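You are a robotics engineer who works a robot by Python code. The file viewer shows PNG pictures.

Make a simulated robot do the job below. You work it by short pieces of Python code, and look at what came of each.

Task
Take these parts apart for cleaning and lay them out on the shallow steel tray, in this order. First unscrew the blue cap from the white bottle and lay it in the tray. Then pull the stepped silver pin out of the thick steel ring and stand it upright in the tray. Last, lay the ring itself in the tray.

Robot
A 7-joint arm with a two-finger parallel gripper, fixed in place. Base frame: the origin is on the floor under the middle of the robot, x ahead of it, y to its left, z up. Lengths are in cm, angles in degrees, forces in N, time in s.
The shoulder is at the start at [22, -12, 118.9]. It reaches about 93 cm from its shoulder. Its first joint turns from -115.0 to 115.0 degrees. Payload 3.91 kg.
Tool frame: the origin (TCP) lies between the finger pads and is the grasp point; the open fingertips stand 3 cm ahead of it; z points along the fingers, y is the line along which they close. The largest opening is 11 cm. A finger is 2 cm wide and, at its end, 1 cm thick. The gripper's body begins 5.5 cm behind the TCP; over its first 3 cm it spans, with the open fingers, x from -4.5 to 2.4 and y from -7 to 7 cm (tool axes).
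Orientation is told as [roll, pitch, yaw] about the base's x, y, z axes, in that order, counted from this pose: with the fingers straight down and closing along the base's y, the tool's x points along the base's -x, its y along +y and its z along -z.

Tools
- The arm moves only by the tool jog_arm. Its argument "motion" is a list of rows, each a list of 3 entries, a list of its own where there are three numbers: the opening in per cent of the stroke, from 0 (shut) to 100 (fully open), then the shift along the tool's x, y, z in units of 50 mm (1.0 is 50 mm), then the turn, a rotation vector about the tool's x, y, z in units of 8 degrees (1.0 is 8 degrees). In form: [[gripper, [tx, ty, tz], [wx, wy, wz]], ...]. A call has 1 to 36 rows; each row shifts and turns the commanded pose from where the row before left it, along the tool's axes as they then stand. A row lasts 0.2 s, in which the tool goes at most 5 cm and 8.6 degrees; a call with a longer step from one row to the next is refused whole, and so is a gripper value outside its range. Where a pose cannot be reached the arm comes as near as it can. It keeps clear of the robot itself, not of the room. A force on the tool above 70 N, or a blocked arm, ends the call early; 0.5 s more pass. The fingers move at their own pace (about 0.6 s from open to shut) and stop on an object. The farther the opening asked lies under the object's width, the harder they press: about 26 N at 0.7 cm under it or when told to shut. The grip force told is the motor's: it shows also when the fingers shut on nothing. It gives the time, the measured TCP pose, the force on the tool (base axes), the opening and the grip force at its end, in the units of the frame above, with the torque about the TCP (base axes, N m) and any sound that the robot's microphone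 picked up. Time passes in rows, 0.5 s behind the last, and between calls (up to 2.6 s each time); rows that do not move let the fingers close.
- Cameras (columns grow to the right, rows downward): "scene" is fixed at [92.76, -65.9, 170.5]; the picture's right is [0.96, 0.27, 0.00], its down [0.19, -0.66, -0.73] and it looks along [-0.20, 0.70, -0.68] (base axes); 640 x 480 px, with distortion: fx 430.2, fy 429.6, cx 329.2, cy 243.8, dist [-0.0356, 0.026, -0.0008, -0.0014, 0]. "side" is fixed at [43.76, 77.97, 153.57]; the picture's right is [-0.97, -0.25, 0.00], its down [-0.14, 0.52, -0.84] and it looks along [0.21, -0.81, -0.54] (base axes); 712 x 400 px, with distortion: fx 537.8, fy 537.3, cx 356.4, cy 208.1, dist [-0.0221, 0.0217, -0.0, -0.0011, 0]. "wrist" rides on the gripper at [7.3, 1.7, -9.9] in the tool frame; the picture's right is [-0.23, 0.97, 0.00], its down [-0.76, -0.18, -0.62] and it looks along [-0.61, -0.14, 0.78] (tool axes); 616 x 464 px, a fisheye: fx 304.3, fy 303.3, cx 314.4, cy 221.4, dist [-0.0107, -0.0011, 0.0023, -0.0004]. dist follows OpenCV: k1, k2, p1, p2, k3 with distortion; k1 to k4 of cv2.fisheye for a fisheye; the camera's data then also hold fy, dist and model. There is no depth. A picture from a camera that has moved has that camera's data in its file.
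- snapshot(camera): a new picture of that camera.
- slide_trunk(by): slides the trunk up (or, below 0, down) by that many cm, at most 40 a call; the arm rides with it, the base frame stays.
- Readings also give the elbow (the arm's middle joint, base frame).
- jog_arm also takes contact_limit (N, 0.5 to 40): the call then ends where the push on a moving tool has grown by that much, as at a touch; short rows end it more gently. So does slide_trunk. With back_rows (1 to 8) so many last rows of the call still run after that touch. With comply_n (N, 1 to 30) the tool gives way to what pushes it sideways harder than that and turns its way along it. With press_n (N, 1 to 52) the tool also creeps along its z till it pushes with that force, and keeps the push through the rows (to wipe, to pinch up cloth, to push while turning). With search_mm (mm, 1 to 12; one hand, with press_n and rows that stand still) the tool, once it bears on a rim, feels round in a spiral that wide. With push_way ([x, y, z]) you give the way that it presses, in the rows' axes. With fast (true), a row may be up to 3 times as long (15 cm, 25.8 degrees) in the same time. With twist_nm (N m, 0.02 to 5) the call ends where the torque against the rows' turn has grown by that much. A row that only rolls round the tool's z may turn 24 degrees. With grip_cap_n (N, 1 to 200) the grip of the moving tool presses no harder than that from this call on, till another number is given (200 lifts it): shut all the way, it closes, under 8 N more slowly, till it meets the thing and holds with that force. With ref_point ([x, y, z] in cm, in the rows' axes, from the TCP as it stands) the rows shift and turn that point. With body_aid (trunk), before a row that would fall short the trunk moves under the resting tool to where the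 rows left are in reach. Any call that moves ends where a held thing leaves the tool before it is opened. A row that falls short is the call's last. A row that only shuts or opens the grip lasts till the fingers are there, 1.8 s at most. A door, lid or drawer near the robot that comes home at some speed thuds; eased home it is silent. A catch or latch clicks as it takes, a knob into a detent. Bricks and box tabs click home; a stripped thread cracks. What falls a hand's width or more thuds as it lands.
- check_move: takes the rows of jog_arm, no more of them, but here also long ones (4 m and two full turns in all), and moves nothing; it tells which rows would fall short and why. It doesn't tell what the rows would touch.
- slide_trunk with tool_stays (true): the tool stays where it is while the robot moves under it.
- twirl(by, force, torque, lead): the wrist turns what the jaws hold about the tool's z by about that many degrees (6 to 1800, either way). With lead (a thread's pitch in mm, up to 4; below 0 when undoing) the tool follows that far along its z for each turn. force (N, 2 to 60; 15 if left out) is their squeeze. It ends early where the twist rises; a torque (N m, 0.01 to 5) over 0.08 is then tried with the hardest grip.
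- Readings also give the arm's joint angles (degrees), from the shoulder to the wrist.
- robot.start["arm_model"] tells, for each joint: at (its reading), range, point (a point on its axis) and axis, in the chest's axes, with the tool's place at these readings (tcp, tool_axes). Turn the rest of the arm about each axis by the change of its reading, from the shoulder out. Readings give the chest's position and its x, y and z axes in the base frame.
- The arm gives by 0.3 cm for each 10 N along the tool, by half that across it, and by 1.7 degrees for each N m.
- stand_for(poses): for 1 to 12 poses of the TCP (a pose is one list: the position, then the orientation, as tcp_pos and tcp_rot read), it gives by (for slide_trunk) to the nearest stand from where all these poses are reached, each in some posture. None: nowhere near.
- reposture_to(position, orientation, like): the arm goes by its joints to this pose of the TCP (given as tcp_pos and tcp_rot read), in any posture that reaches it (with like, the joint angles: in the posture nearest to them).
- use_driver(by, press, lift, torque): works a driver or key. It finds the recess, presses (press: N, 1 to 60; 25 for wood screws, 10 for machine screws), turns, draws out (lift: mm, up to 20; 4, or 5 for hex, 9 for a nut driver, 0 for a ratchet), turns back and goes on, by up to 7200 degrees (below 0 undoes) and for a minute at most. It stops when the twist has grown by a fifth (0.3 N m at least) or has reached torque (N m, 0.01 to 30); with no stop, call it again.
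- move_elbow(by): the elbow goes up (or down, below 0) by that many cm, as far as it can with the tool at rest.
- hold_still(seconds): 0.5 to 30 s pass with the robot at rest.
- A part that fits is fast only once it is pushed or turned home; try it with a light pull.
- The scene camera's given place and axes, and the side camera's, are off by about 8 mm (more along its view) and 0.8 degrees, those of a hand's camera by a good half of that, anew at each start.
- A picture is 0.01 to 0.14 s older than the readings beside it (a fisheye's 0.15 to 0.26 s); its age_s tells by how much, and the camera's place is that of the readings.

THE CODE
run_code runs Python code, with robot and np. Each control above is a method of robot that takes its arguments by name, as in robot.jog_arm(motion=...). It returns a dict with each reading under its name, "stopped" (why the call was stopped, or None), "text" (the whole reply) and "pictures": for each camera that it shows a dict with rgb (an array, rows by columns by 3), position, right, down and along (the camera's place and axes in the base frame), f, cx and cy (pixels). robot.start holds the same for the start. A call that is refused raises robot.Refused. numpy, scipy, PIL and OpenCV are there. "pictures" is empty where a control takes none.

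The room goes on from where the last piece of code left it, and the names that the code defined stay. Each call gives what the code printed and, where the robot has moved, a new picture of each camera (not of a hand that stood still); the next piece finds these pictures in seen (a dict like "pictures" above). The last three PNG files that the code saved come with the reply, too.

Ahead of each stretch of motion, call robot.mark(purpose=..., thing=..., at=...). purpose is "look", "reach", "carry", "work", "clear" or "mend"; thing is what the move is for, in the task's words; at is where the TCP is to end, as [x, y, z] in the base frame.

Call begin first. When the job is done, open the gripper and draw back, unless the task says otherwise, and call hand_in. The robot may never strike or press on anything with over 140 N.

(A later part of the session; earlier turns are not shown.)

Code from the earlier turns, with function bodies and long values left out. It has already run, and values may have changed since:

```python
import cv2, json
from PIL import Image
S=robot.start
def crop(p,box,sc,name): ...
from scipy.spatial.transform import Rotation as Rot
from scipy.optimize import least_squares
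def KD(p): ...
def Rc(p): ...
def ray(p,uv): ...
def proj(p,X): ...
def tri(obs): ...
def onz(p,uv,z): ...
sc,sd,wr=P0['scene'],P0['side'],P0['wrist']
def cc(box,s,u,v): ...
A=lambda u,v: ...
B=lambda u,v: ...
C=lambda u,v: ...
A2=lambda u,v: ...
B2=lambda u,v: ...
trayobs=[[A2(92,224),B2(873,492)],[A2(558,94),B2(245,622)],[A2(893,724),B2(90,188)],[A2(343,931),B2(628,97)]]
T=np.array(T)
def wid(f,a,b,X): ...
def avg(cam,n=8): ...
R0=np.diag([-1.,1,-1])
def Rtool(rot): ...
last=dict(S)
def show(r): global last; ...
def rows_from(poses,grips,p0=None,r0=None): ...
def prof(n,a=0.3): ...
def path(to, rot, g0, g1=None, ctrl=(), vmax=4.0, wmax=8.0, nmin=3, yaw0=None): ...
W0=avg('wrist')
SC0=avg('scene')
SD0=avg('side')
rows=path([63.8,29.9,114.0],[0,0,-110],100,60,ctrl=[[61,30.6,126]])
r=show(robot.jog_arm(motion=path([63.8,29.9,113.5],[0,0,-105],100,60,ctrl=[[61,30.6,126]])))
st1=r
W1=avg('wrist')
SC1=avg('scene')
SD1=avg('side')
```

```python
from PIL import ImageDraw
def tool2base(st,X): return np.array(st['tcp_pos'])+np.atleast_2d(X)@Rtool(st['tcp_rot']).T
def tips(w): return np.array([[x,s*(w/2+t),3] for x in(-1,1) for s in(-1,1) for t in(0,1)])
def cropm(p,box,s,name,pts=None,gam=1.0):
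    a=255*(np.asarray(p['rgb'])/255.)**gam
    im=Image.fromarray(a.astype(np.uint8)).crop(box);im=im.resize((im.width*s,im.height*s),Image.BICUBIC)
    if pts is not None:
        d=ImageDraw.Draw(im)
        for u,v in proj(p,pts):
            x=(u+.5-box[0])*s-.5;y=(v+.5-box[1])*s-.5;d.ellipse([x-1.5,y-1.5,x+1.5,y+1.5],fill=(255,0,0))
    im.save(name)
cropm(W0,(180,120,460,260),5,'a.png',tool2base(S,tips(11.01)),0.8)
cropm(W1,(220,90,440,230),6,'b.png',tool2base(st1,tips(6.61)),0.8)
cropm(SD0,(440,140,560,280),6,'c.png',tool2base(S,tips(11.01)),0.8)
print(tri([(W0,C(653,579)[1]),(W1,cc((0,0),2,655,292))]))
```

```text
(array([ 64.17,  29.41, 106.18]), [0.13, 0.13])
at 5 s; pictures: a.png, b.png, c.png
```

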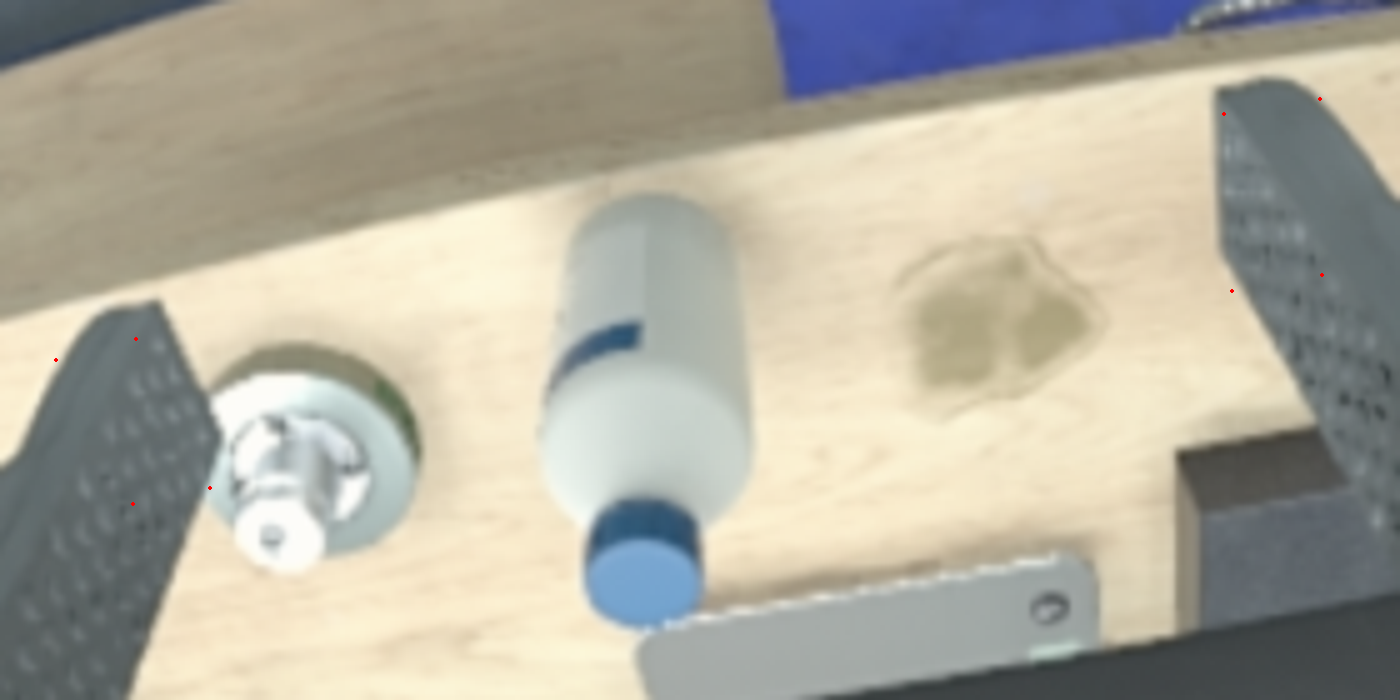

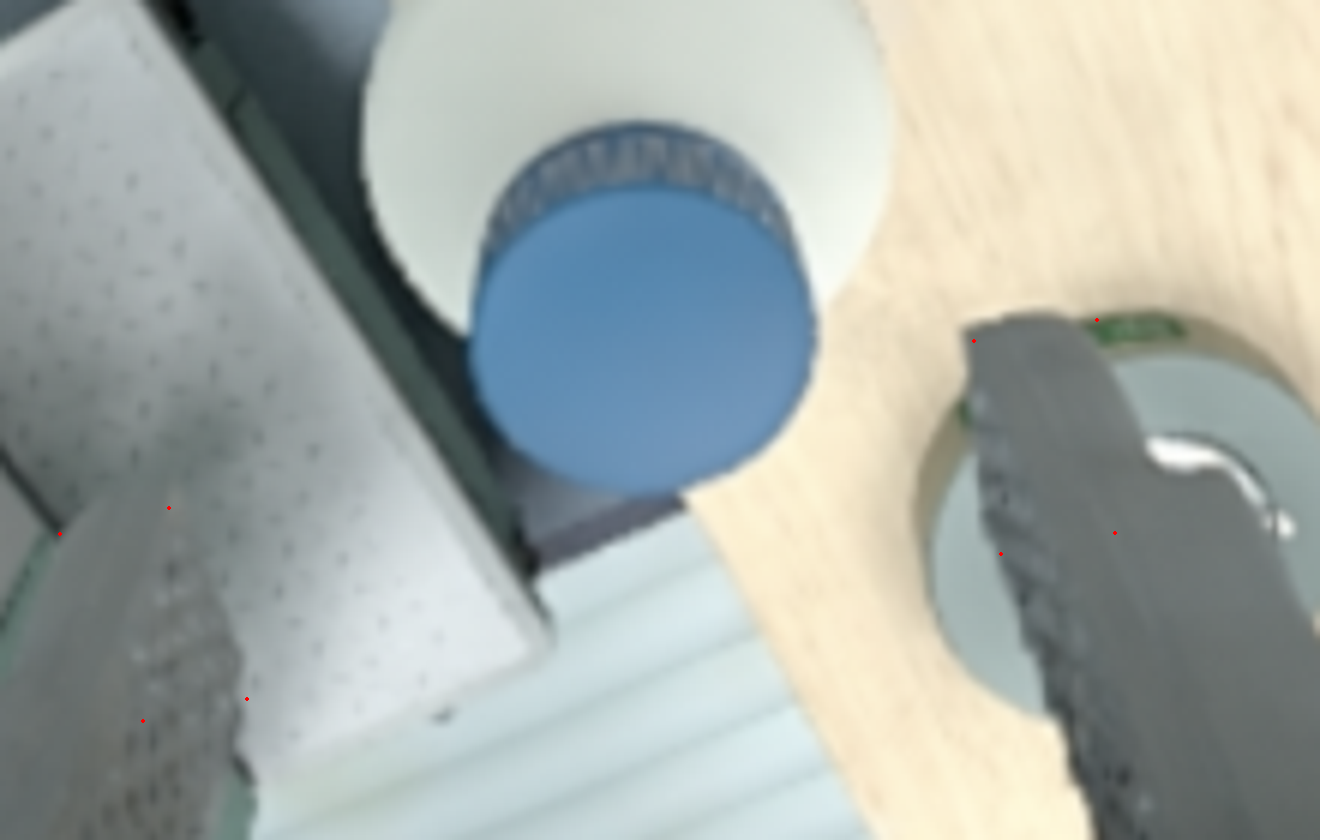

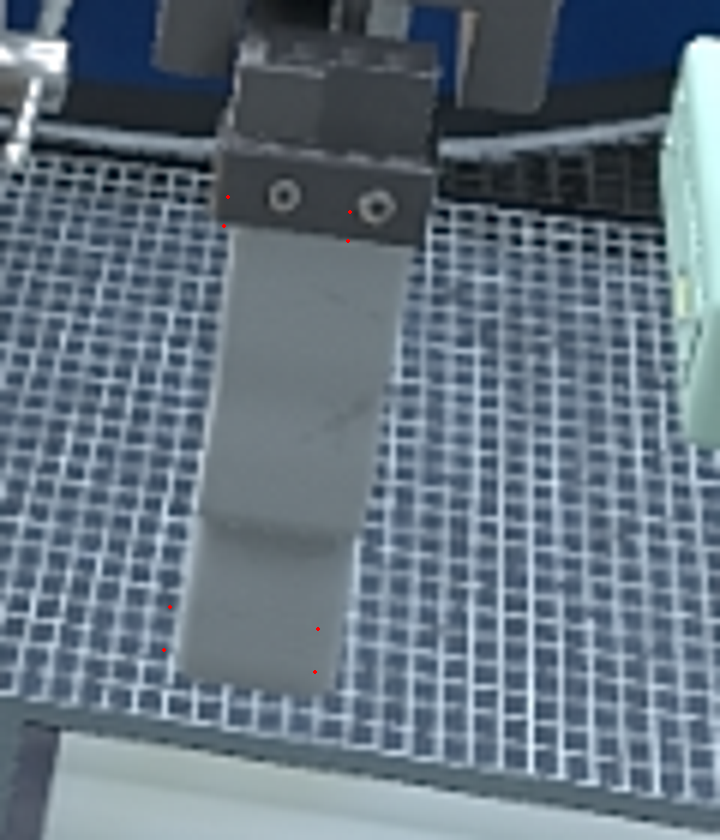

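```python
def adj(p,d):
    q=dict(p);R=Rc(p);q['position']=np.array(p['position'])+R@d[:3];R=R@Rot.from_rotvec(d[3:6],degrees=True).as_matrix()
    q['right'],q['down'],q['along']=R.T;return q
a0=lambda u,v:('wrist',W0,cc((180,120),5,u,v)); a1=lambda u,v:('wrist',W1,cc((220,90),6,u,v))
d1=lambda u,v:('side',SD1,cc((235,200),7,u,v)); d0=lambda u,v:('side',SD0,cc((440,140),6,u,v)); s1=lambda u,v:('scene',SC1,cc((280,90),7,u,v))
f2=lambda c,p,u,v:(c,p,cc((0,0),2,u,v))
sA=lambda o:('scene',)+o; sB=lambda o:('side',)+o; sC=lambda o:('wrist',)+o
known=[(S,[1,-5.5,3],a0(159,300),1),(S,[-1,-5.5,3],a0(223,438),1),(S,[1,5.5,3],a0(1215,89),1),(S,[-1,5.5,3],a0(1221,250),1),
(st1,[1,3.3,3],a1(962,327),1),(st1,[-1,3.3,3],a1(984,515),2),(st1,[-1,-3.3,3],a1(245,655),2),
(st1,[1,3.3,3],d1(275,505),.7),(st1,[-1,3.3,3],d1(336,450),.7),(st1,[1,4.3,3],d1(234,492),.7),(st1,[1,-3.3,3],d1(592,632),.7),(st1,[1,-4.3,3],d1(637,646),.7),(st1,[-1,-4.3,3],d1(694,587),.7),
(S,[-1,6.5,3],d0(176,680),1.5),(S,[1,6.5,3],d0(329,699),1.5),
(st1,[-1,-4.3,3],s1(188,374),.7),(st1,[-1,-3.3,3],s1(213,380),.7),(st1,[1,-3.3,3],s1(240,358),.7),(st1,[-1,3.3,3],s1(363,430),.7),(st1,[-1,4.3,3],s1(389,436),.7),(st1,[1,4.3,3],s1(414,412),.7),
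(S,[0,-6.5,3],f2('scene',SC0,480,151),1)]
free={'cap':[(sA(A(314,131)),.4),(sB(B(314,250)),.4),(sC(C(653,579)),.4),(a1(643,340),.6)],
'pin':[(sA(A(316,666)),.5),(sB(B(390,147)),.5),(sC(C(216,521)),.5)],
'ring':[(sA(A(318,757)),.7),(sB(B(397,292)),1),(sC(C(252,438)),1),(f2('wrist',W1,820,359),1.5)],
'button':[(f2('scene',SC0,803,384),.7),(a0(1050,607),.7)],
'vbolt':[(('scene',SC0,cc((100,370),5,760,333)),.7),(f2('side',SD0,751,332),.7),(f2('wrist',W0,182,492),1)],
'fb1':[(f2('side',SD0,899,707),.7),(f2('wrist',W0,262,209),.7),(f2('wrist',W1,636,487),.7)],
'fb2':[(f2('side',SD0,1072,739),.7),(f2('wrist',W0,222,108),.7)]}
for i,o in enumerate(trayobs): free['t%d'%i]=[(sA(o[0]),.8),(sB(o[1]),.8)]
screws=[((0,1),d1(116,82)),((1,1),d1(213,121)),((1,-1),d1(472,206)),((0,-1),d1(586,243)),((0,1),f2('wrist',W1,989,514)),((1,1),f2('wrist',W1,818,551)),((1,-1),f2('wrist',W1,399,606)),((0,-1),f2('wrist',W1,280,613))]
def BA():
    global CAL,PT
    names=list(free)
    x0=np.r_[np.zeros(18),2.4,5.5,2.8,-6,-6,1.0,np.concatenate([tri([o[0][1:] for o in free[n]])[0] for n in names])]
    def res(x):
        D=dict(scene=x[:6],side=x[6:12],wrist=x[12:18]);r=[x[:6]/[.5,.5,.8,.5,.5,.5],x[6:12]/[.5,.5,.8,.5,.5,.5],x[12:18]/[.3,.3,.5,.3,.3,.3],[(x[23]-1)/.05]]
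        for st,X,(c,p,uv),s in known: r.append((proj(adj(p,D[c]),tool2base(st,np.array(X)*[x[23],1,1]))[0]-uv)/s)
        for (k,sg),(c,p,uv) in screws: r.append((proj(adj(p,D[c]),tool2base(st1,[x[18],sg*x[19+k],x[21+k]]))[0]-uv)/1.0)
        for i,n in enumerate(names):
            for (c,p,uv),s in free[n]: r.append((proj(adj(p,D[c]),x[24+3*i:27+3*i])[0]-uv)/s)
        return np.concatenate(r)
    o=least_squares(res,x0,loss='soft_l1');x=o.x;sdv=np.sqrt(np.diag(np.linalg.inv(o.jac.T@o.jac)))
    CAL=dict(scene=x[:6],side=x[6:12],wrist=x[12:18]);print(CAL,x[18:24]);print(np.round(o.fun,1))
    PT={n:x[24+3*i:27+3*i] for i,n in enumerate(names)}
    for i,n in enumerate(names): print(n,PT[n],sdv[24+3*i:27+3*i])
BA()
```

```text
{'scene': array([-0.04, -0.01,  0.34, -0.75, -0.15,  0.25]), 'side': array([-0.22, -0.1 ,  0.09,  0.26, -0.06, -0.48]), 'wrist': array([ 0.08,  0.34, -0.5 , -0.29, -0.28, -0.25])} [ 2.32  4.5   2.46 -6.4  -6.4   0.94]
[ -0.1  -0.    0.4  -1.5  -0.3   0.5  -0.4  -0.2   0.1   0.5  -0.1  -1.
   0.3   1.1  -1.   -1.   -0.9  -0.8  -1.2  -0.4   1.5   0.    1.3  -1.8
   0.8  -1.2   1.   -0.1  -2.    0.2  -0.5   0.9  -0.5   0.1   0.5   0.4
   0.2  -0.7  -0.5  -1.5  -0.4  -0.7   0.7  -0.4   0.1   1.3  -0.1   0.1
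   0.3   1.1  -0.    0.6   0.2   0.4   0.1   0.7  -0.4   0.1  -0.1   0.1
   0.   -0.3   1.1   0.7   0.3   0.9  -0.5  -0.2  -0.2  -0.9  -0.1   0.6
  -0.1   0.   -0.2  -0.1   0.1   0.4   0.1  -1.   -0.1   0.4  -0.4  -0.5
   0.3   0.1  -1.4  -0.4   0.1   0.    0.3   0.    0.5  -0.2  -0.4  -0.2
   0.9  -1.   -0.1   0.7   0.1  -0.4   0.3   0.2   0.3  -0.1  -0.   -0.
   0.6  -0.5   1.2  15.1 -32.3  29.9  -0.3   0.9  -0.9  -0.5  -0.1  -0.2
  -1.1  -0.4  -0.   -0.4   0.   -0.    0.   -0.   -0.    0.6  -0.1   0.9
   0.1  -0.1   0.   -0.2  -0. ]
cap [ 64.16  29.37 107.01] [0.04 0.06 0.08]
pin [68.92 12.87 94.86] [0.11 0.13 0.15]
ring [68.92 12.99 90.16] [0.14 0.19 0.22]
button [84.69 43.27 89.76] [0.25 0.21 0.3 ]
vbolt [ 69.71 -38.54  89.96] [0.27 0.35 0.35]
fb1 [43.34 -9.39 68.22] [0.28 0.84 0.89]
fb2 [ 15.62 -60.28   7.05] [1.01 4.25 5.33]
t0 [ 70.53 -13.04  90.09] [0.22 0.28 0.27]
t1 [86.19 -2.14 89.82] [0.2  0.26 0.25]
t2 [101.69 -24.42  89.8 ] [0.31 0.34 0.32]
t3 [ 86.14 -35.54  89.93] [0.27 0.36 0.36]
at 5 s; pictures: none, as the robot has not moved
```

```python
free['fb1']=free['fb1'][:2]
free['fb3']=[(f2('wrist',W0,346,172),.7),(f2('wrist',W1,636,487),.7)]
BA()
def circ(c,r,z,n=40): t=np.linspace(0,2*np.pi,n,endpoint=False);return np.c_[c[0]+r*np.cos(t),c[1]+r*np.sin(t),np.full(n,z)]
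c=PT['cap'];pn=PT['pin']
M=np.vstack([circ(c,1.8,c[2]-.05),circ(c,1.8,c[2]-1.9),circ(c,3.5,88.2),circ(pn,1.9,pn[2]),circ(pn,4.95,90.2),circ(pn,4.95,88),circ(pn,3,90.2)])
cropm(adj(W1,CAL['wrist']),(260,40,460,220),5,'a.png',M)
cropm(adj(SC1,CAL['scene']),(290,145,360,275),8,'b.png',M)
cropm(adj(SD0,CAL['side']),(265,265,355,345),10,'c.png',M)
```

```text
{'scene': array([ 0.03,  0.02,  0.13, -0.77, -0.18,  0.23]), 'side': array([-0.04, -0.24,  0.27,  0.1 , -0.17, -0.1 ]), 'wrist': array([ 0.12,  0.38, -0.48, -0.2 , -0.42, -0.45])} [ 2.22  4.55  2.49 -6.35 -6.36  0.94]
[  0.1   0.    0.2  -1.5  -0.4   0.5  -0.1  -0.5   0.3   0.2  -0.3  -0.2
   0.4   1.3  -1.   -0.7  -1.4  -1.5  -1.3  -0.4   0.9  -0.    0.7  -1.5
   0.7  -1.    1.    0.1  -2.3   0.3  -0.6   0.9  -0.8  -0.1   0.7   0.2
   0.3  -0.9  -0.2  -1.5  -0.4  -0.6   0.7  -0.4  -0.1   1.1  -0.4  -0.1
  -0.1   1.2  -0.2   0.6   0.    0.4  -0.    0.6  -0.5   0.1  -0.3   0.1
  -0.1  -0.2   1.2   0.2   0.4   0.6  -0.4  -0.   -0.1  -0.5  -0.    0.6
   0.5  -0.1   0.2  -0.2  -0.3   0.4  -0.6  -1.3  -0.1   1.3  -0.3  -0.1
   0.3   0.4  -1.2  -0.2   0.4   0.5  -0.1   0.9   0.4  -0.   -0.4   0.2
   0.7  -0.3  -0.1   1.2   0.2  -0.7   0.7   0.5   0.6  -0.    0.    0.1
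  -0.    0.3   0.1  -0.2  -0.1  -0.   -0.4  -0.2  -0.   -0.1  -0.3  -0.3
  -0.   -0.2   0.   -0.    0.   -0.   -0.    0.5  -0.1   0.7   0.1  -0.2
   0.   -0.3   0.  -37.1   1.2  -1.1  -9.7]
cap [ 64.14  29.34 106.99] [0.05 0.06 0.08]
pin [68.97 12.81 94.77] [0.12 0.15 0.15]
ring [68.97 12.96 90.08] [0.15 0.18 0.22]
button [84.66 43.21 89.64] [0.29 0.23 0.34]
vbolt [ 69.72 -38.6   89.71] [0.24 0.34 0.3 ]
fb1 [ 46.06 -70.92  -5.93] [0.5  3.94 4.85]
fb2 [ 14.18 -68.74  -3.27] [1.02 4.35 5.38]
t0 [ 70.56 -13.02  89.89] [0.2  0.27 0.26]
t1 [86.26 -2.17 89.73] [0.2  0.26 0.24]
t2 [101.78 -24.49  89.69] [0.29 0.33 0.31]
t3 [ 86.2  -35.59  89.67] [0.26 0.35 0.34]
fb3 [ 38.68 -17.05  55.68] [3.1  6.02 2.76]
at 5 s; pictures: a.png, b.png, c.png
```

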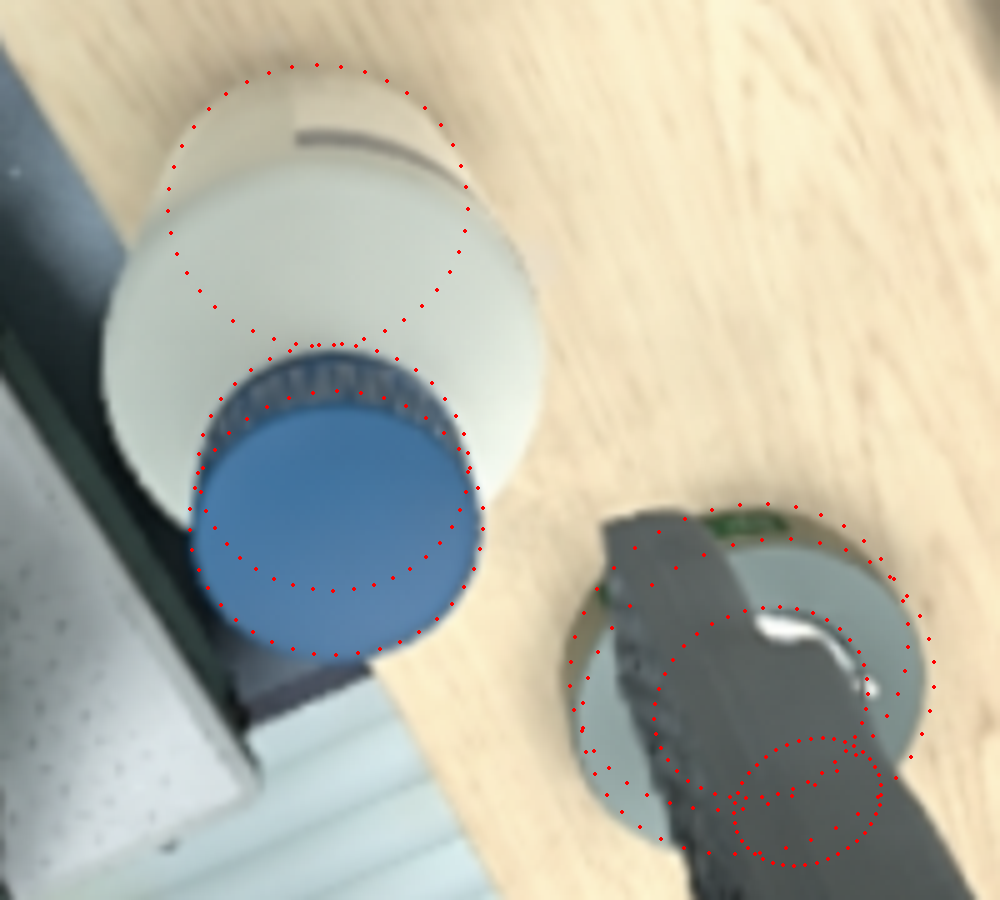

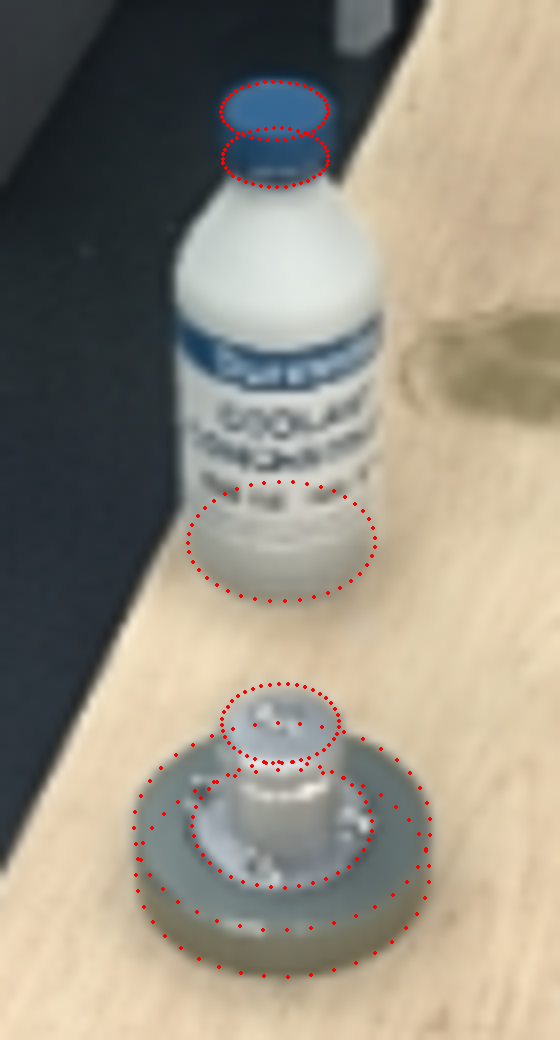

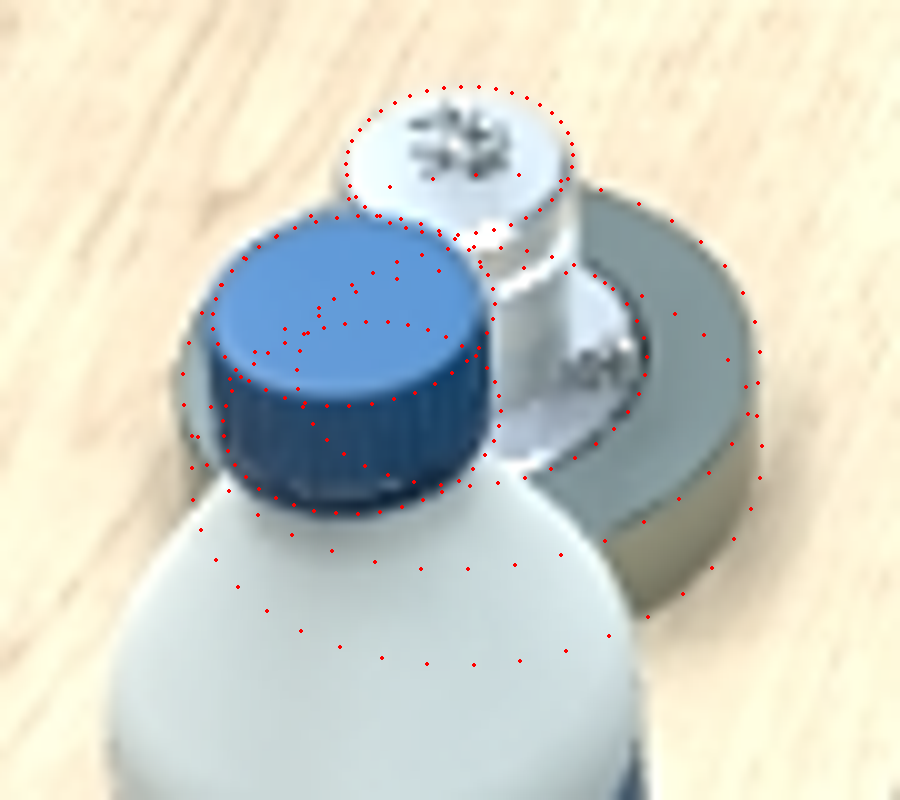

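```python
del free['fb3']
robot.mark(purpose='reach',thing='blue cap',at=[64.15,29.3,108.45])
r=show(robot.jog_arm(motion=path([64.15,29.3,108.45],[0,0,-105],60,45,ctrl=[[64.15,29.3,111.5]],vmax=1.5)))
st2=r
W2=avg('wrist');SC2=avg('scene');SD2=avg('side')
c=np.array([64.15,29.3,107.0])
M=np.vstack([circ(c,1.8,c[2]-.05),circ(c,1.8,c[2]-1.9),tool2base(r,tips(r['grip_width']))])
cropm(adj(W2,CAL['wrist']),(220,80,420,260),5,'a.png',M)
cropm(adj(SC2,CAL['scene']),(290,125,360,230),8,'b.png',M)
cropm(adj(SD2,CAL['side']),(255,255,355,355),9,'c.png',M)
```

```text
time: 6.1
tcp_pos: [64.05, 29.33, 108.3]
tcp_rot: [0.0, -0.4, -105.1]
wrist_force: [-0.2, 0.1, -0.4]
moment: [-0.01, -0.01, -0.02]
grip_width: 5.12
grip_force: 0.0
joint angles: [-58.4, 44.4, -22.5, 81.1, 18.2, 58.3, 137.2]
joints allow a turn about the tool's z of: [60.0, -360.0]
trunk travel left (down, up): [-76.4, 22.6]
stopped: None
at 6 s; pictures: scene, wrist, side, a.png, b.png, c.png
```

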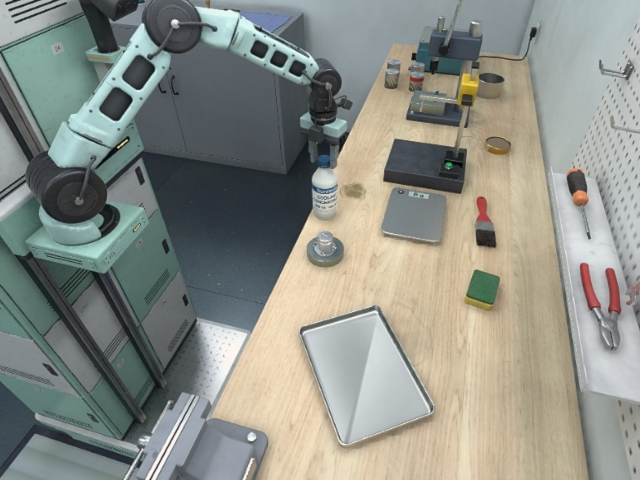

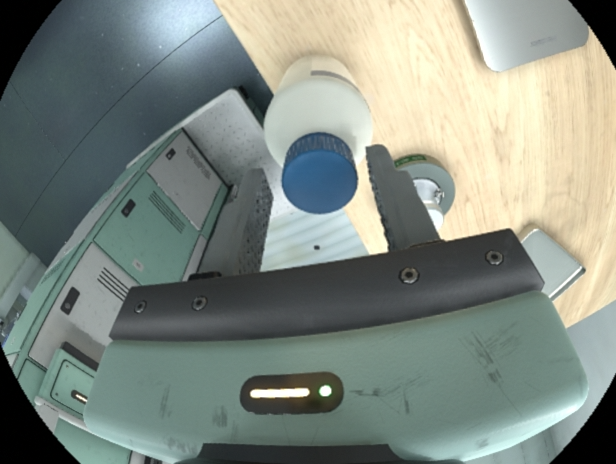

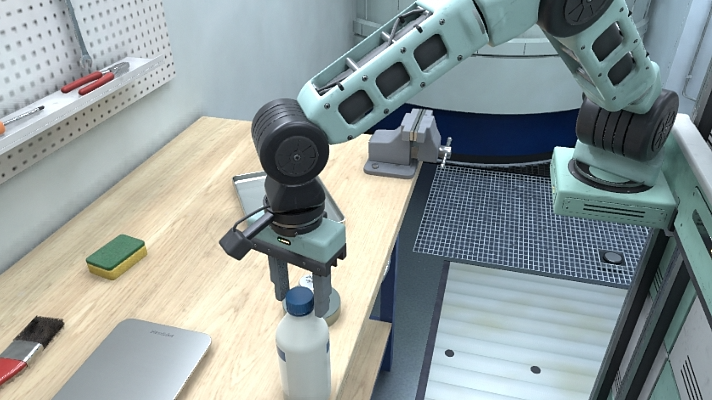

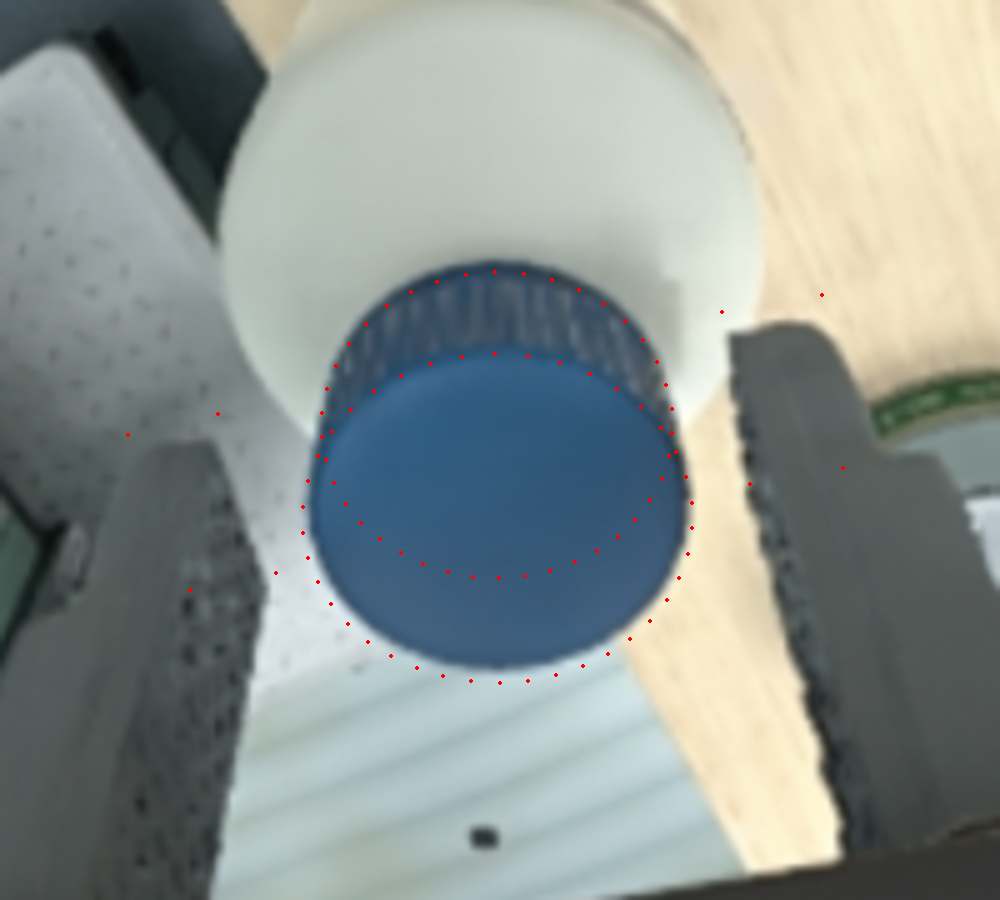

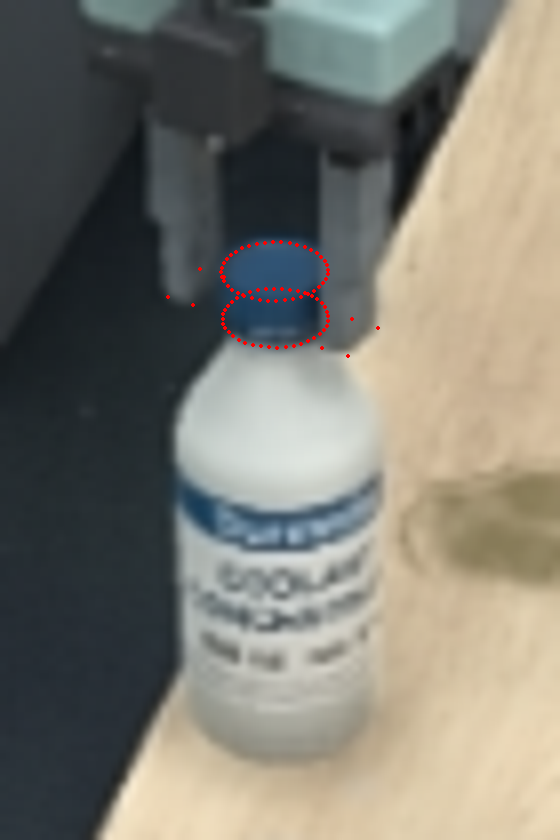

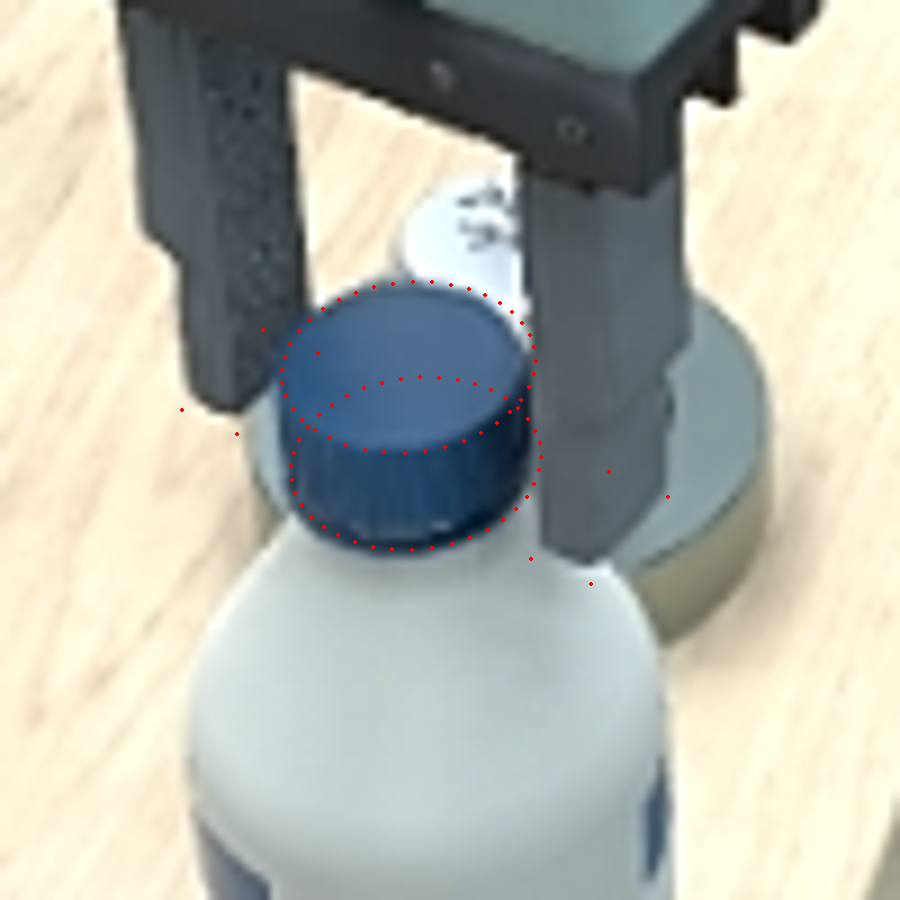

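```python
Rt0=Rtool(S['tcp_rot']);CT_R=Rt0.T@Rc(wr);CT_p=Rt0.T@(wr['position']-np.array(S['tcp_pos']))
def pose_of(p):
    R=Rc(p)@CT_R.T;return dict(tcp_pos=p['position']-R@CT_p,tcp_rot=Rot.from_matrix(R@R0.T).as_euler('xyz',degrees=True))
print(CT_p,pose_of(W0),pose_of(W1),pose_of(W2),pose_of(seen['wrist']),sep='\n')
def sync():
    global last
    last=dict(last);last.update(pose_of(robot.snapshot(camera='wrist')['pictures']['wrist']));return last['tcp_pos'],last['tcp_rot']
st1.update(pose_of(W1));st2.update(pose_of(W2))
a2=lambda u,v:('wrist',W2,cc((220,80),5,u,v))
free['cap'].append((a2(500,506),.8))
known+= [(st2,[1,2.53,3],a2(727,333),1),(st2,[1,-2.53,3],a2(213,440),1),(st2,[-1,-2.53,3],a2(268,590),1.5)]
BA()
print(Rtool(st2['tcp_rot']).T@(PT['cap']-st2['tcp_pos']))
```

```text
[ 7.42  1.7  -9.77]
{'tcp_pos': array([ 42.88,  35.48, 130.22]), 'tcp_rot': array([-0. ,  0. ,  0.1])}
{'tcp_pos': array([ 63.62,  29.74, 113.67]), 'tcp_rot': array([  -0.18,   -0.03, -104.81])}
{'tcp_pos': array([ 63.91,  29.22, 108.49]), 'tcp_rot': array([  -0.04,   -0.46, -105.  ])}
{'tcp_pos': array([ 63.91,  29.22, 108.49]), 'tcp_rot': array([  -0.04,   -0.46, -105.  ])}
{'scene': array([-0.1 ,  0.02,  0.76, -0.65, -0.16,  0.12]), 'side': array([ 0.18, -0.37,  0.71, -0.04, -0.27,  0.08]), 'wrist': array([-0.04,  0.43, -0.43, -0.18, -0.11, -0.29])} [ 2.23  4.57  2.5  -6.21 -6.22  0.94]
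[-0.2  0.   1.  -1.3 -0.3  0.2  0.4 -0.7  0.9 -0.1 -0.5  0.2 -0.1  1.4
 -0.9 -0.6 -0.4 -1.  -1.3  0.4  0.1  0.7  0.1 -0.1 -0.5  0.4 -0.2 -0.5
 -0.3  0.   0.4  0.4  0.4  0.2  0.1  0.5 -0.5 -0.6 -0.8 -0.7 -1.   0.3
  0.   0.5 -0.9  0.8 -0.1 -0.3  0.2  0.7 -0.2  0.2  0.   0.1  0.   0.4
 -0.5 -0.1 -0.2 -0.1 -0.   0.   1.  -1.1  0.3  1.5 -0.6  1.  -0.5 -0.2
  0.8  0.4  0.1  0.2  0.4 -0.1  0.5  0.1 -0.  -0.3 -0.1 -0.3  0.3  0.2
  0.3 -0.4  0.1 -0.6  0.3 -0.6  0.1  0.3 -2.6 -0.6  4.6 -0.   0.1  0.2
  0.1  0.1  0.3  0.1 -0.4  0.2  0.6 -1.   0.   0.5 -0.2 -0.4  0.4  0.3
  0.3  0.  -0.   0.   0.1 -0.2  0.2 -0.  -0.  -0.  -0.1 -0.  -0.  -0.
 -0.  -0.3 -0.  -0.3  0.  -0.1  0.  -0.1 -0.   0.4 -0.1  0.5  0.1 -0.3
  0.  -0.5  0. ]
cap [ 64.11  29.4  107.06] [0.04 0.06 0.08]
pin [68.86 13.02 94.92] [0.11 0.14 0.15]
ring [68.88 13.12 90.26] [0.13 0.19 0.22]
button [84.48 43.34 89.92] [0.25 0.21 0.3 ]
vbolt [ 69.63 -38.13  89.66] [0.23 0.37 0.31]
fb1 [ 46.29 -68.09  -3.55] [0.48 3.64 4.54]
fb2 [ 14.99 -66.09  -1.14] [0.94 3.99 5.03]
t0 [ 70.45 -12.7   89.96] [0.2  0.29 0.26]
t1 [86.06 -1.92 89.89] [0.2  0.27 0.25]
t2 [101.51 -24.11  89.81] [0.29 0.35 0.31]
t3 [ 86.02 -35.14  89.7 ] [0.26 0.38 0.35]
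[0.23 0.15 1.42]
at 6 s; pictures: none, as the robot has not moved
```

```python
CT_p=np.array([7.3,1.7,-9.9])
ST={}
def addst(name,reading,W):
    q=pose_of(W);ST[name]=dict(tcp_pos=(q['tcp_pos']+np.array(reading[0]))/2,tcp_rot=(q['tcp_rot']+np.array(reading[1]))/2);W['st']=name
addst('0',(S['tcp_pos'],S['tcp_rot']),W0);addst('1',([63.78,29.79,113.55],[-.2,.1,-104.9]),W1);addst('2',([64.05,29.33,108.3],[0,-.4,-105.1]),W2)
kn=[({id(S):'0',id(st1):'1',id(st2):'2'}[id(k[0])],)+k[1:] for k in known]
s2=lambda u,v:('scene',SC2,cc((290,125),8,u,v));d2=lambda u,v:('side',SD2,cc((255,255),9,u,v))
kn+=[('2',[-1,-3.53,3],s2(165,295),.6),('2',[-1,-2.53,3],s2(190,302),.6),('2',[-1,3.53,3],s2(350,351),.6),('2',[1,3.53,3],s2(376,325),.6),
('2',[1,2.53,3],d2(237,416),.6),('2',[1,3.53,3],d2(188,399),.6),('2',[1,-2.53,3],d2(541,549),.6),('2',[1,-3.53,3],d2(593,567),.6),('2',[-1,-3.53,3],d2(667,492),.6)]
def wcam(p,st):
    q=dict(p);R=Rtool(st['tcp_rot']);q['position']=st['tcp_pos']+R@CT_p;q['right'],q['down'],q['along']=(R@CT_R).T;return q
def BA(verbose=True):
    global CAL,PT,STF
    names=list(free);sn=list(ST);o0=24+6*len(sn)
    x0=np.r_[np.zeros(18),2.3,4.5,2.5,-6.3,-6.3,1.0,np.zeros(6*len(sn)),np.concatenate([tri([o[0][1:] for o in free[n]])[0] for n in names])]
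    def sts(x): return {n:dict(tcp_pos=ST[n]['tcp_pos']+x[24+6*i:27+6*i],tcp_rot=ST[n]['tcp_rot']+x[27+6*i:30+6*i]) for i,n in enumerate(sn)}
    def res(x):
        D=dict(scene=x[:6],side=x[6:12],wrist=x[12:18]);Z=sts(x);cache={}
        def cam(c,p):
            k=(c,p.get('st','0') if c=='wrist' else 0)
            if k not in cache: cache[k]=adj(wcam(p,Z[k[1]]) if c=='wrist' else p,D[c])
            return cache[k]
        r=[x[:6]/[.5,.5,.8,.5,.5,.5],x[6:12]/[.5,.5,.8,.5,.5,.5],x[12:18]/[.3,.3,.5,.3,.3,.3],[(x[23]-1)/.05],x[24:o0]/np.tile([.08,.08,.08,.15,.15,.15],len(sn))]
        for st,X,(c,p,uv),s in kn: r.append((proj(cam(c,p),tool2base(Z[st],np.array(X)*[x[23],1,1]))[0]-uv)/s)
        for (k,sg),(c,p,uv) in screws: r.append((proj(cam(c,p),tool2base(Z['1'],[x[18],sg*x[19+k],x[21+k]]))[0]-uv)/1.0)
        for i,n in enumerate(names):
            for (c,p,uv),s in free[n]: r.append((proj(cam(c,p),x[o0+3*i:o0+3+3*i])[0]-uv)/s)
        return np.concatenate(r)
    o=least_squares(res,x0,loss='soft_l1');x=o.x
    CAL=dict(scene=x[:6],side=x[6:12],wrist=x[12:18]);STF=sts(x);print(CAL,x[24:o0]);print('worst',np.sort(np.abs(o.fun))[-6:])
    PT={n:x[o0+3*i:o0+3+3*i] for i,n in enumerate(names)}
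    if verbose: print(PT)
BA()
print(STF['2'],PT['cap']-STF['2']['tcp_pos'],Rtool(STF['2']['tcp_rot']).T@(PT['cap']-STF['2']['tcp_pos']))
```

```text
{'scene': array([ 0.01,  0.08,  0.67, -0.7 , -0.16,  0.08]), 'side': array([ 0.12, -0.28,  0.66, -0.08, -0.3 , -0.11]), 'wrist': array([-0.09,  0.3 , -0.39, -0.04,  0.02, -0.34])} [ 0.06  0.01  0.01 -0.06 -0.05 -0.04 -0.02  0.02 -0.06 -0.01  0.05  0.02
 -0.03 -0.02  0.05  0.02  0.01  0.  ]
worst [1.28 1.3  1.32 1.33 1.39 3.92]
{'cap': array([ 64.17,  29.46, 106.88]), 'pin': array([68.94, 13.05, 94.7 ]), 'ring': array([68.98, 13.19, 90.  ]), 'button': array([84.6 , 43.46, 89.67]), 'vbolt': array([ 69.77, -38.19,  89.43]), 'fb1': array([ 46.24, -67.6 ,  -3.19]), 'fb2': array([ 15.08, -65.41,  -0.42]), 't0': array([ 70.57, -12.7 ,  89.73]), 't1': array([86.19, -1.86, 89.62]), 't2': array([101.72, -24.06,  89.49]), 't3': array([ 86.19, -35.16,  89.42])}
{'tcp_pos': array([ 63.96,  29.31, 108.38]), 'tcp_rot': array([  -0.  ,   -0.42, -105.05])} [ 0.21  0.14 -1.5 ] [0.2  0.16 1.5 ]
at 6 s; pictures: none, as the robot has not moved
```

```python
Rt=Rtool(STF['2']['tcp_rot'])
d=(Rt.T@np.array([0.19,0.11,-0.03])/5).tolist();w=(Rot.from_matrix(Rt.T@Rtool([0,0,-105])).as_rotvec(degrees=True)/8).tolist()
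Z3=[0,0,0]
robot.mark(purpose='reach',thing='blue cap',at=[64.15,29.42,108.35])
r=show(robot.jog_arm(motion=[[40,d,w],[0,Z3,Z3],[0,Z3,Z3],[0,Z3,Z3]]))
if 3.0<r['grip_width']<4.0:
    robot.mark(purpose='work',thing='blue cap',at=[64.15,29.42,108.35])
    r=show(robot.jog_arm(motion=[[0,Z3,Z3]]*4+[[0,Z3,[0,0,-0.5]]]*5,press_n=20))
    SC3=avg('scene');SD3=avg('side')
def pair(p,q,box,s,name):
    ims=[Image.fromarray(np.asarray(x['rgb']).astype(np.uint8)).crop(box) for x in (p,q)]
    im=Image.fromarray(np.hstack(ims));im.resize((im.width*s,im.height*s),Image.BICUBIC).save(name)
pair(SC2,SC3,(290,125,360,230),8,'a.png');pair(SD2,SD3,(255,255,355,400),6,'b.png')
```

```text
time: 7.2
tcp_pos: [64.21, 29.32, 108.46]
tcp_rot: [0.2, 0.5, -105.1]
wrist_force: [0.1, 0.0, 0.3]
mean force: [0.08, -0.07, -0.33]
moment: [-0.02, -0.01, 0.0]
grip_width: 3.44
grip_force: 26.3
joint angles: [-58.2, 44.3, -22.4, 81.2, 18.5, 57.6, 136.9]
joints allow a turn about the tool's z of: [60.0, -360.0]
trunk travel left (down, up): [-76.4, 22.6]
stopped: None
time: 9.5
tcp_pos: [64.21, 29.41, 108.38]
tcp_rot: [0.3, 0.5, -85.8]
wrist_force: [-2.2, 0.5, 20.4]
moment: [0.08, 0.23, -0.18]
grip_width: 3.44
grip_force: 26.0
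joint angles: [-55.3, 43.9, -17.6, 80.8, 14.8, 57.2, 119.9]
joints allow a turn about the tool's z of: [80.0, -340.0]
trunk travel left (down, up): [-76.4, 22.6]
stopped: None
at 10 s; pictures: scene, wrist, side, a.png, b.png
```

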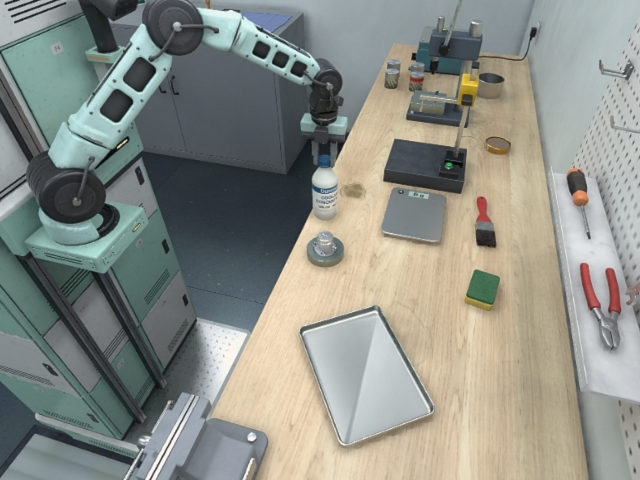

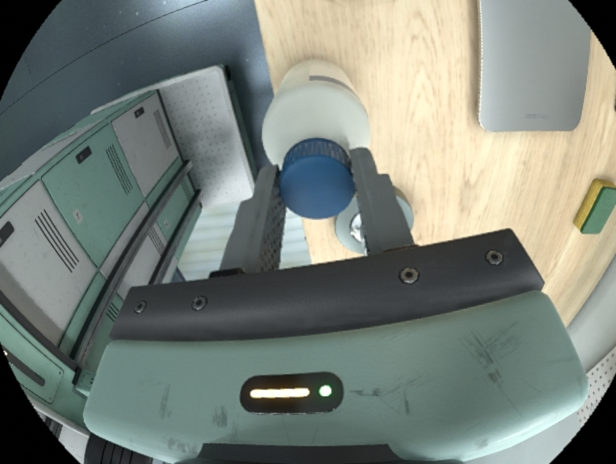

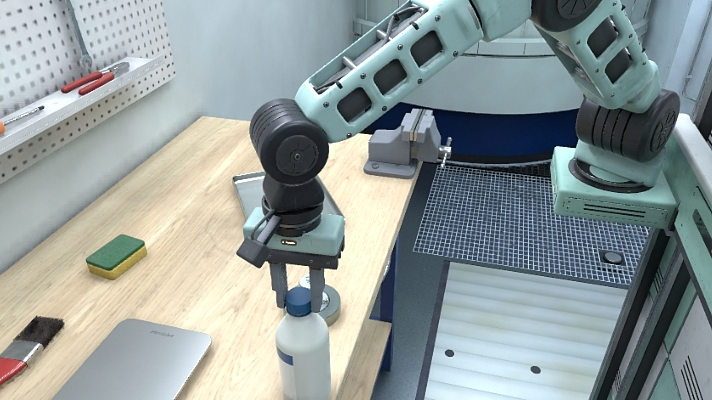

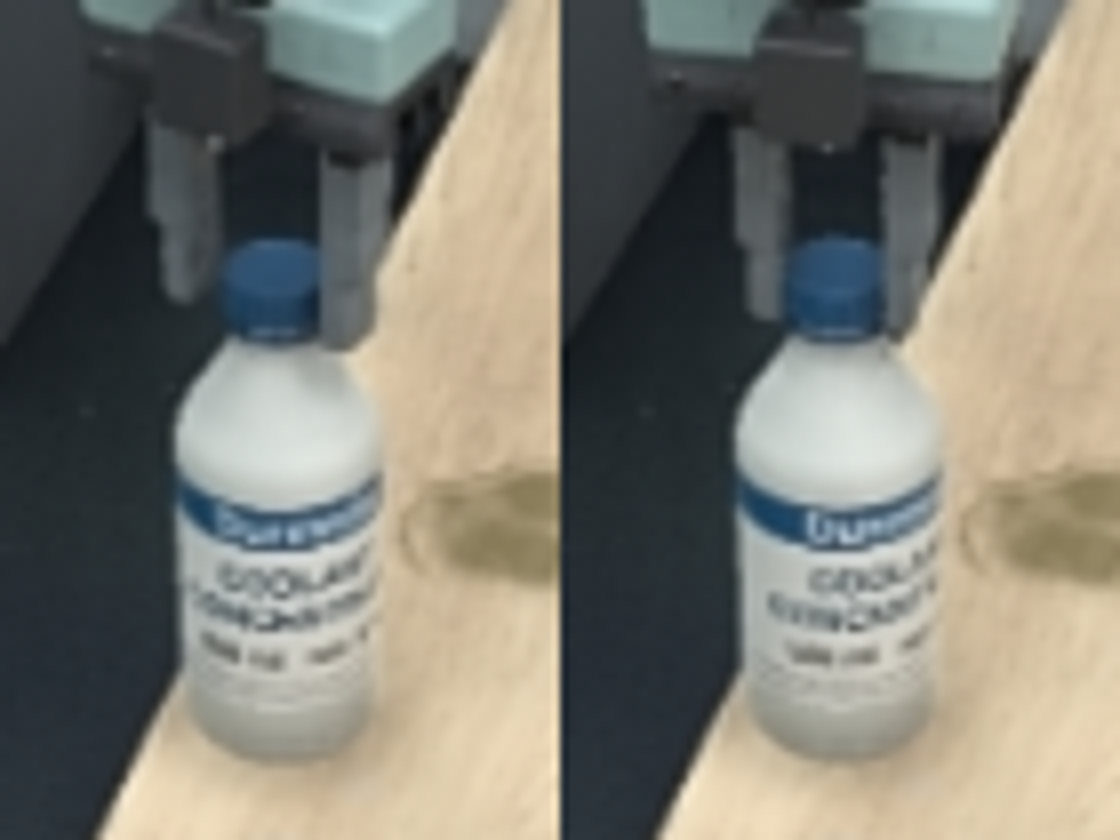

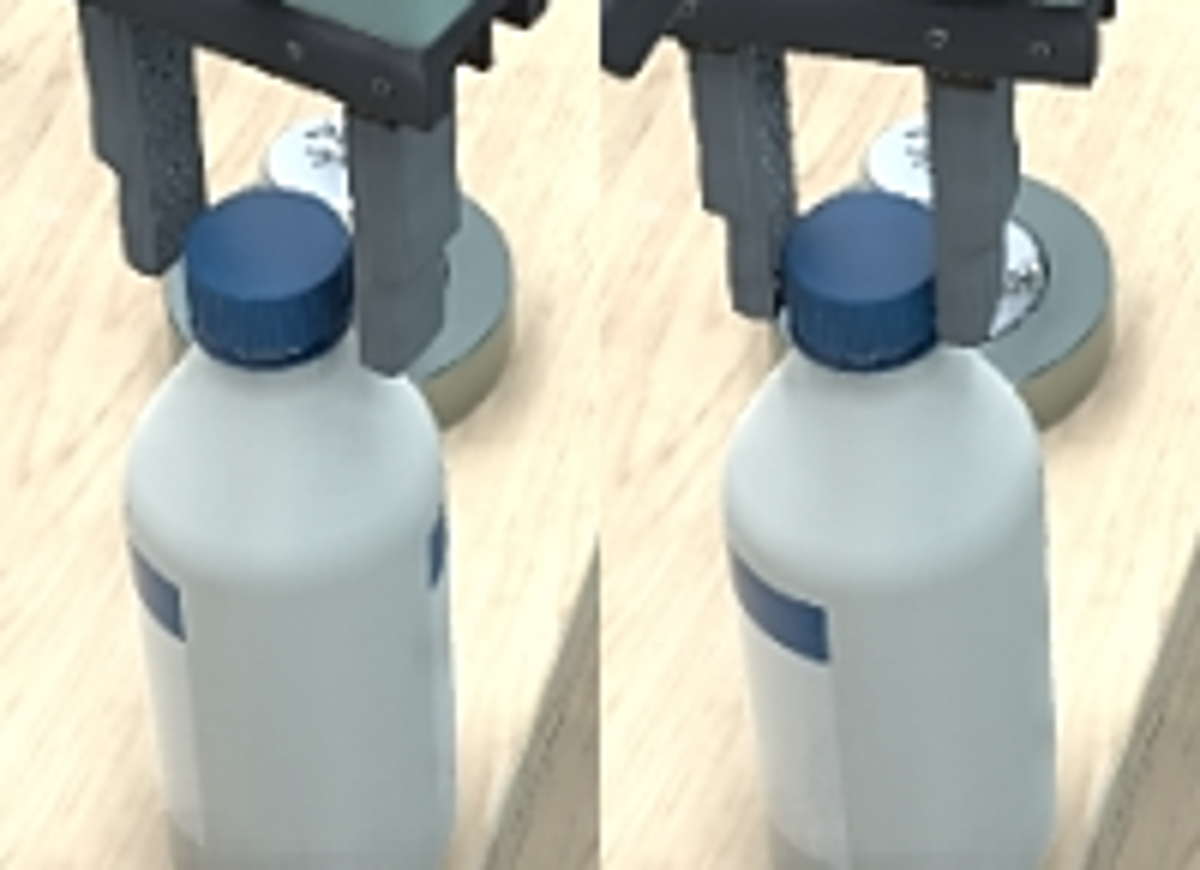

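```python
W3=avg('wrist')
def unwrap(p,cam,c=(64.17,29.43),r=3.47,az=(-180,180),zs=(89,101)):
    a=np.radians(np.arange(az[0],az[1],0.25));z=np.arange(zs[1],zs[0],-0.05)
    AA,ZZ=np.meshgrid(a,z);X=np.c_[c[0]+r*np.cos(AA.ravel()),c[1]+r*np.sin(AA.ravel()),ZZ.ravel()]
    uv=proj(adj(p,CAL[cam]),X).reshape(*AA.shape,2).astype(np.float32)
    return cv2.remap(np.asarray(p['rgb']).astype(np.float32),uv[...,0],uv[...,1],cv2.INTER_CUBIC)
def turned(p,ref=None):
    u0=unwrap(SC0 if ref is None else ref,'scene',az=(-115,-65),zs=(92,100)).mean(2);u1=unwrap(p,'scene',az=(-155,5),zs=(91.5,100.5)).mean(2)
    m=cv2.matchTemplate(u1,u0,cv2.TM_CCOEFF_NORMED);_,mx,_,l=cv2.minMaxLoc(m);return l[0]*.25-40,round(mx,2)
print(turned(SC2),turned(SC3))
Image.fromarray(np.clip(np.vstack([np.hstack([unwrap(a,'scene',az=(-155,5)),unwrap(b,'side',az=(30,195))]) for a,b in((SC2,SD2),(SC3,SD3))]),0,255).astype(np.uint8)).save('a.png')
pair(W2,W3,(250,45,390,230),5,'b.png')
print(pose_of(W3))
```

```text
(0.0, 1.0) (20.0, 0.91)
{'tcp_pos': array([ 64.29,  29.44, 108.35]), 'tcp_rot': array([  0.19,   0.56, -85.53])}
at 10 s; pictures: a.png, b.png
```

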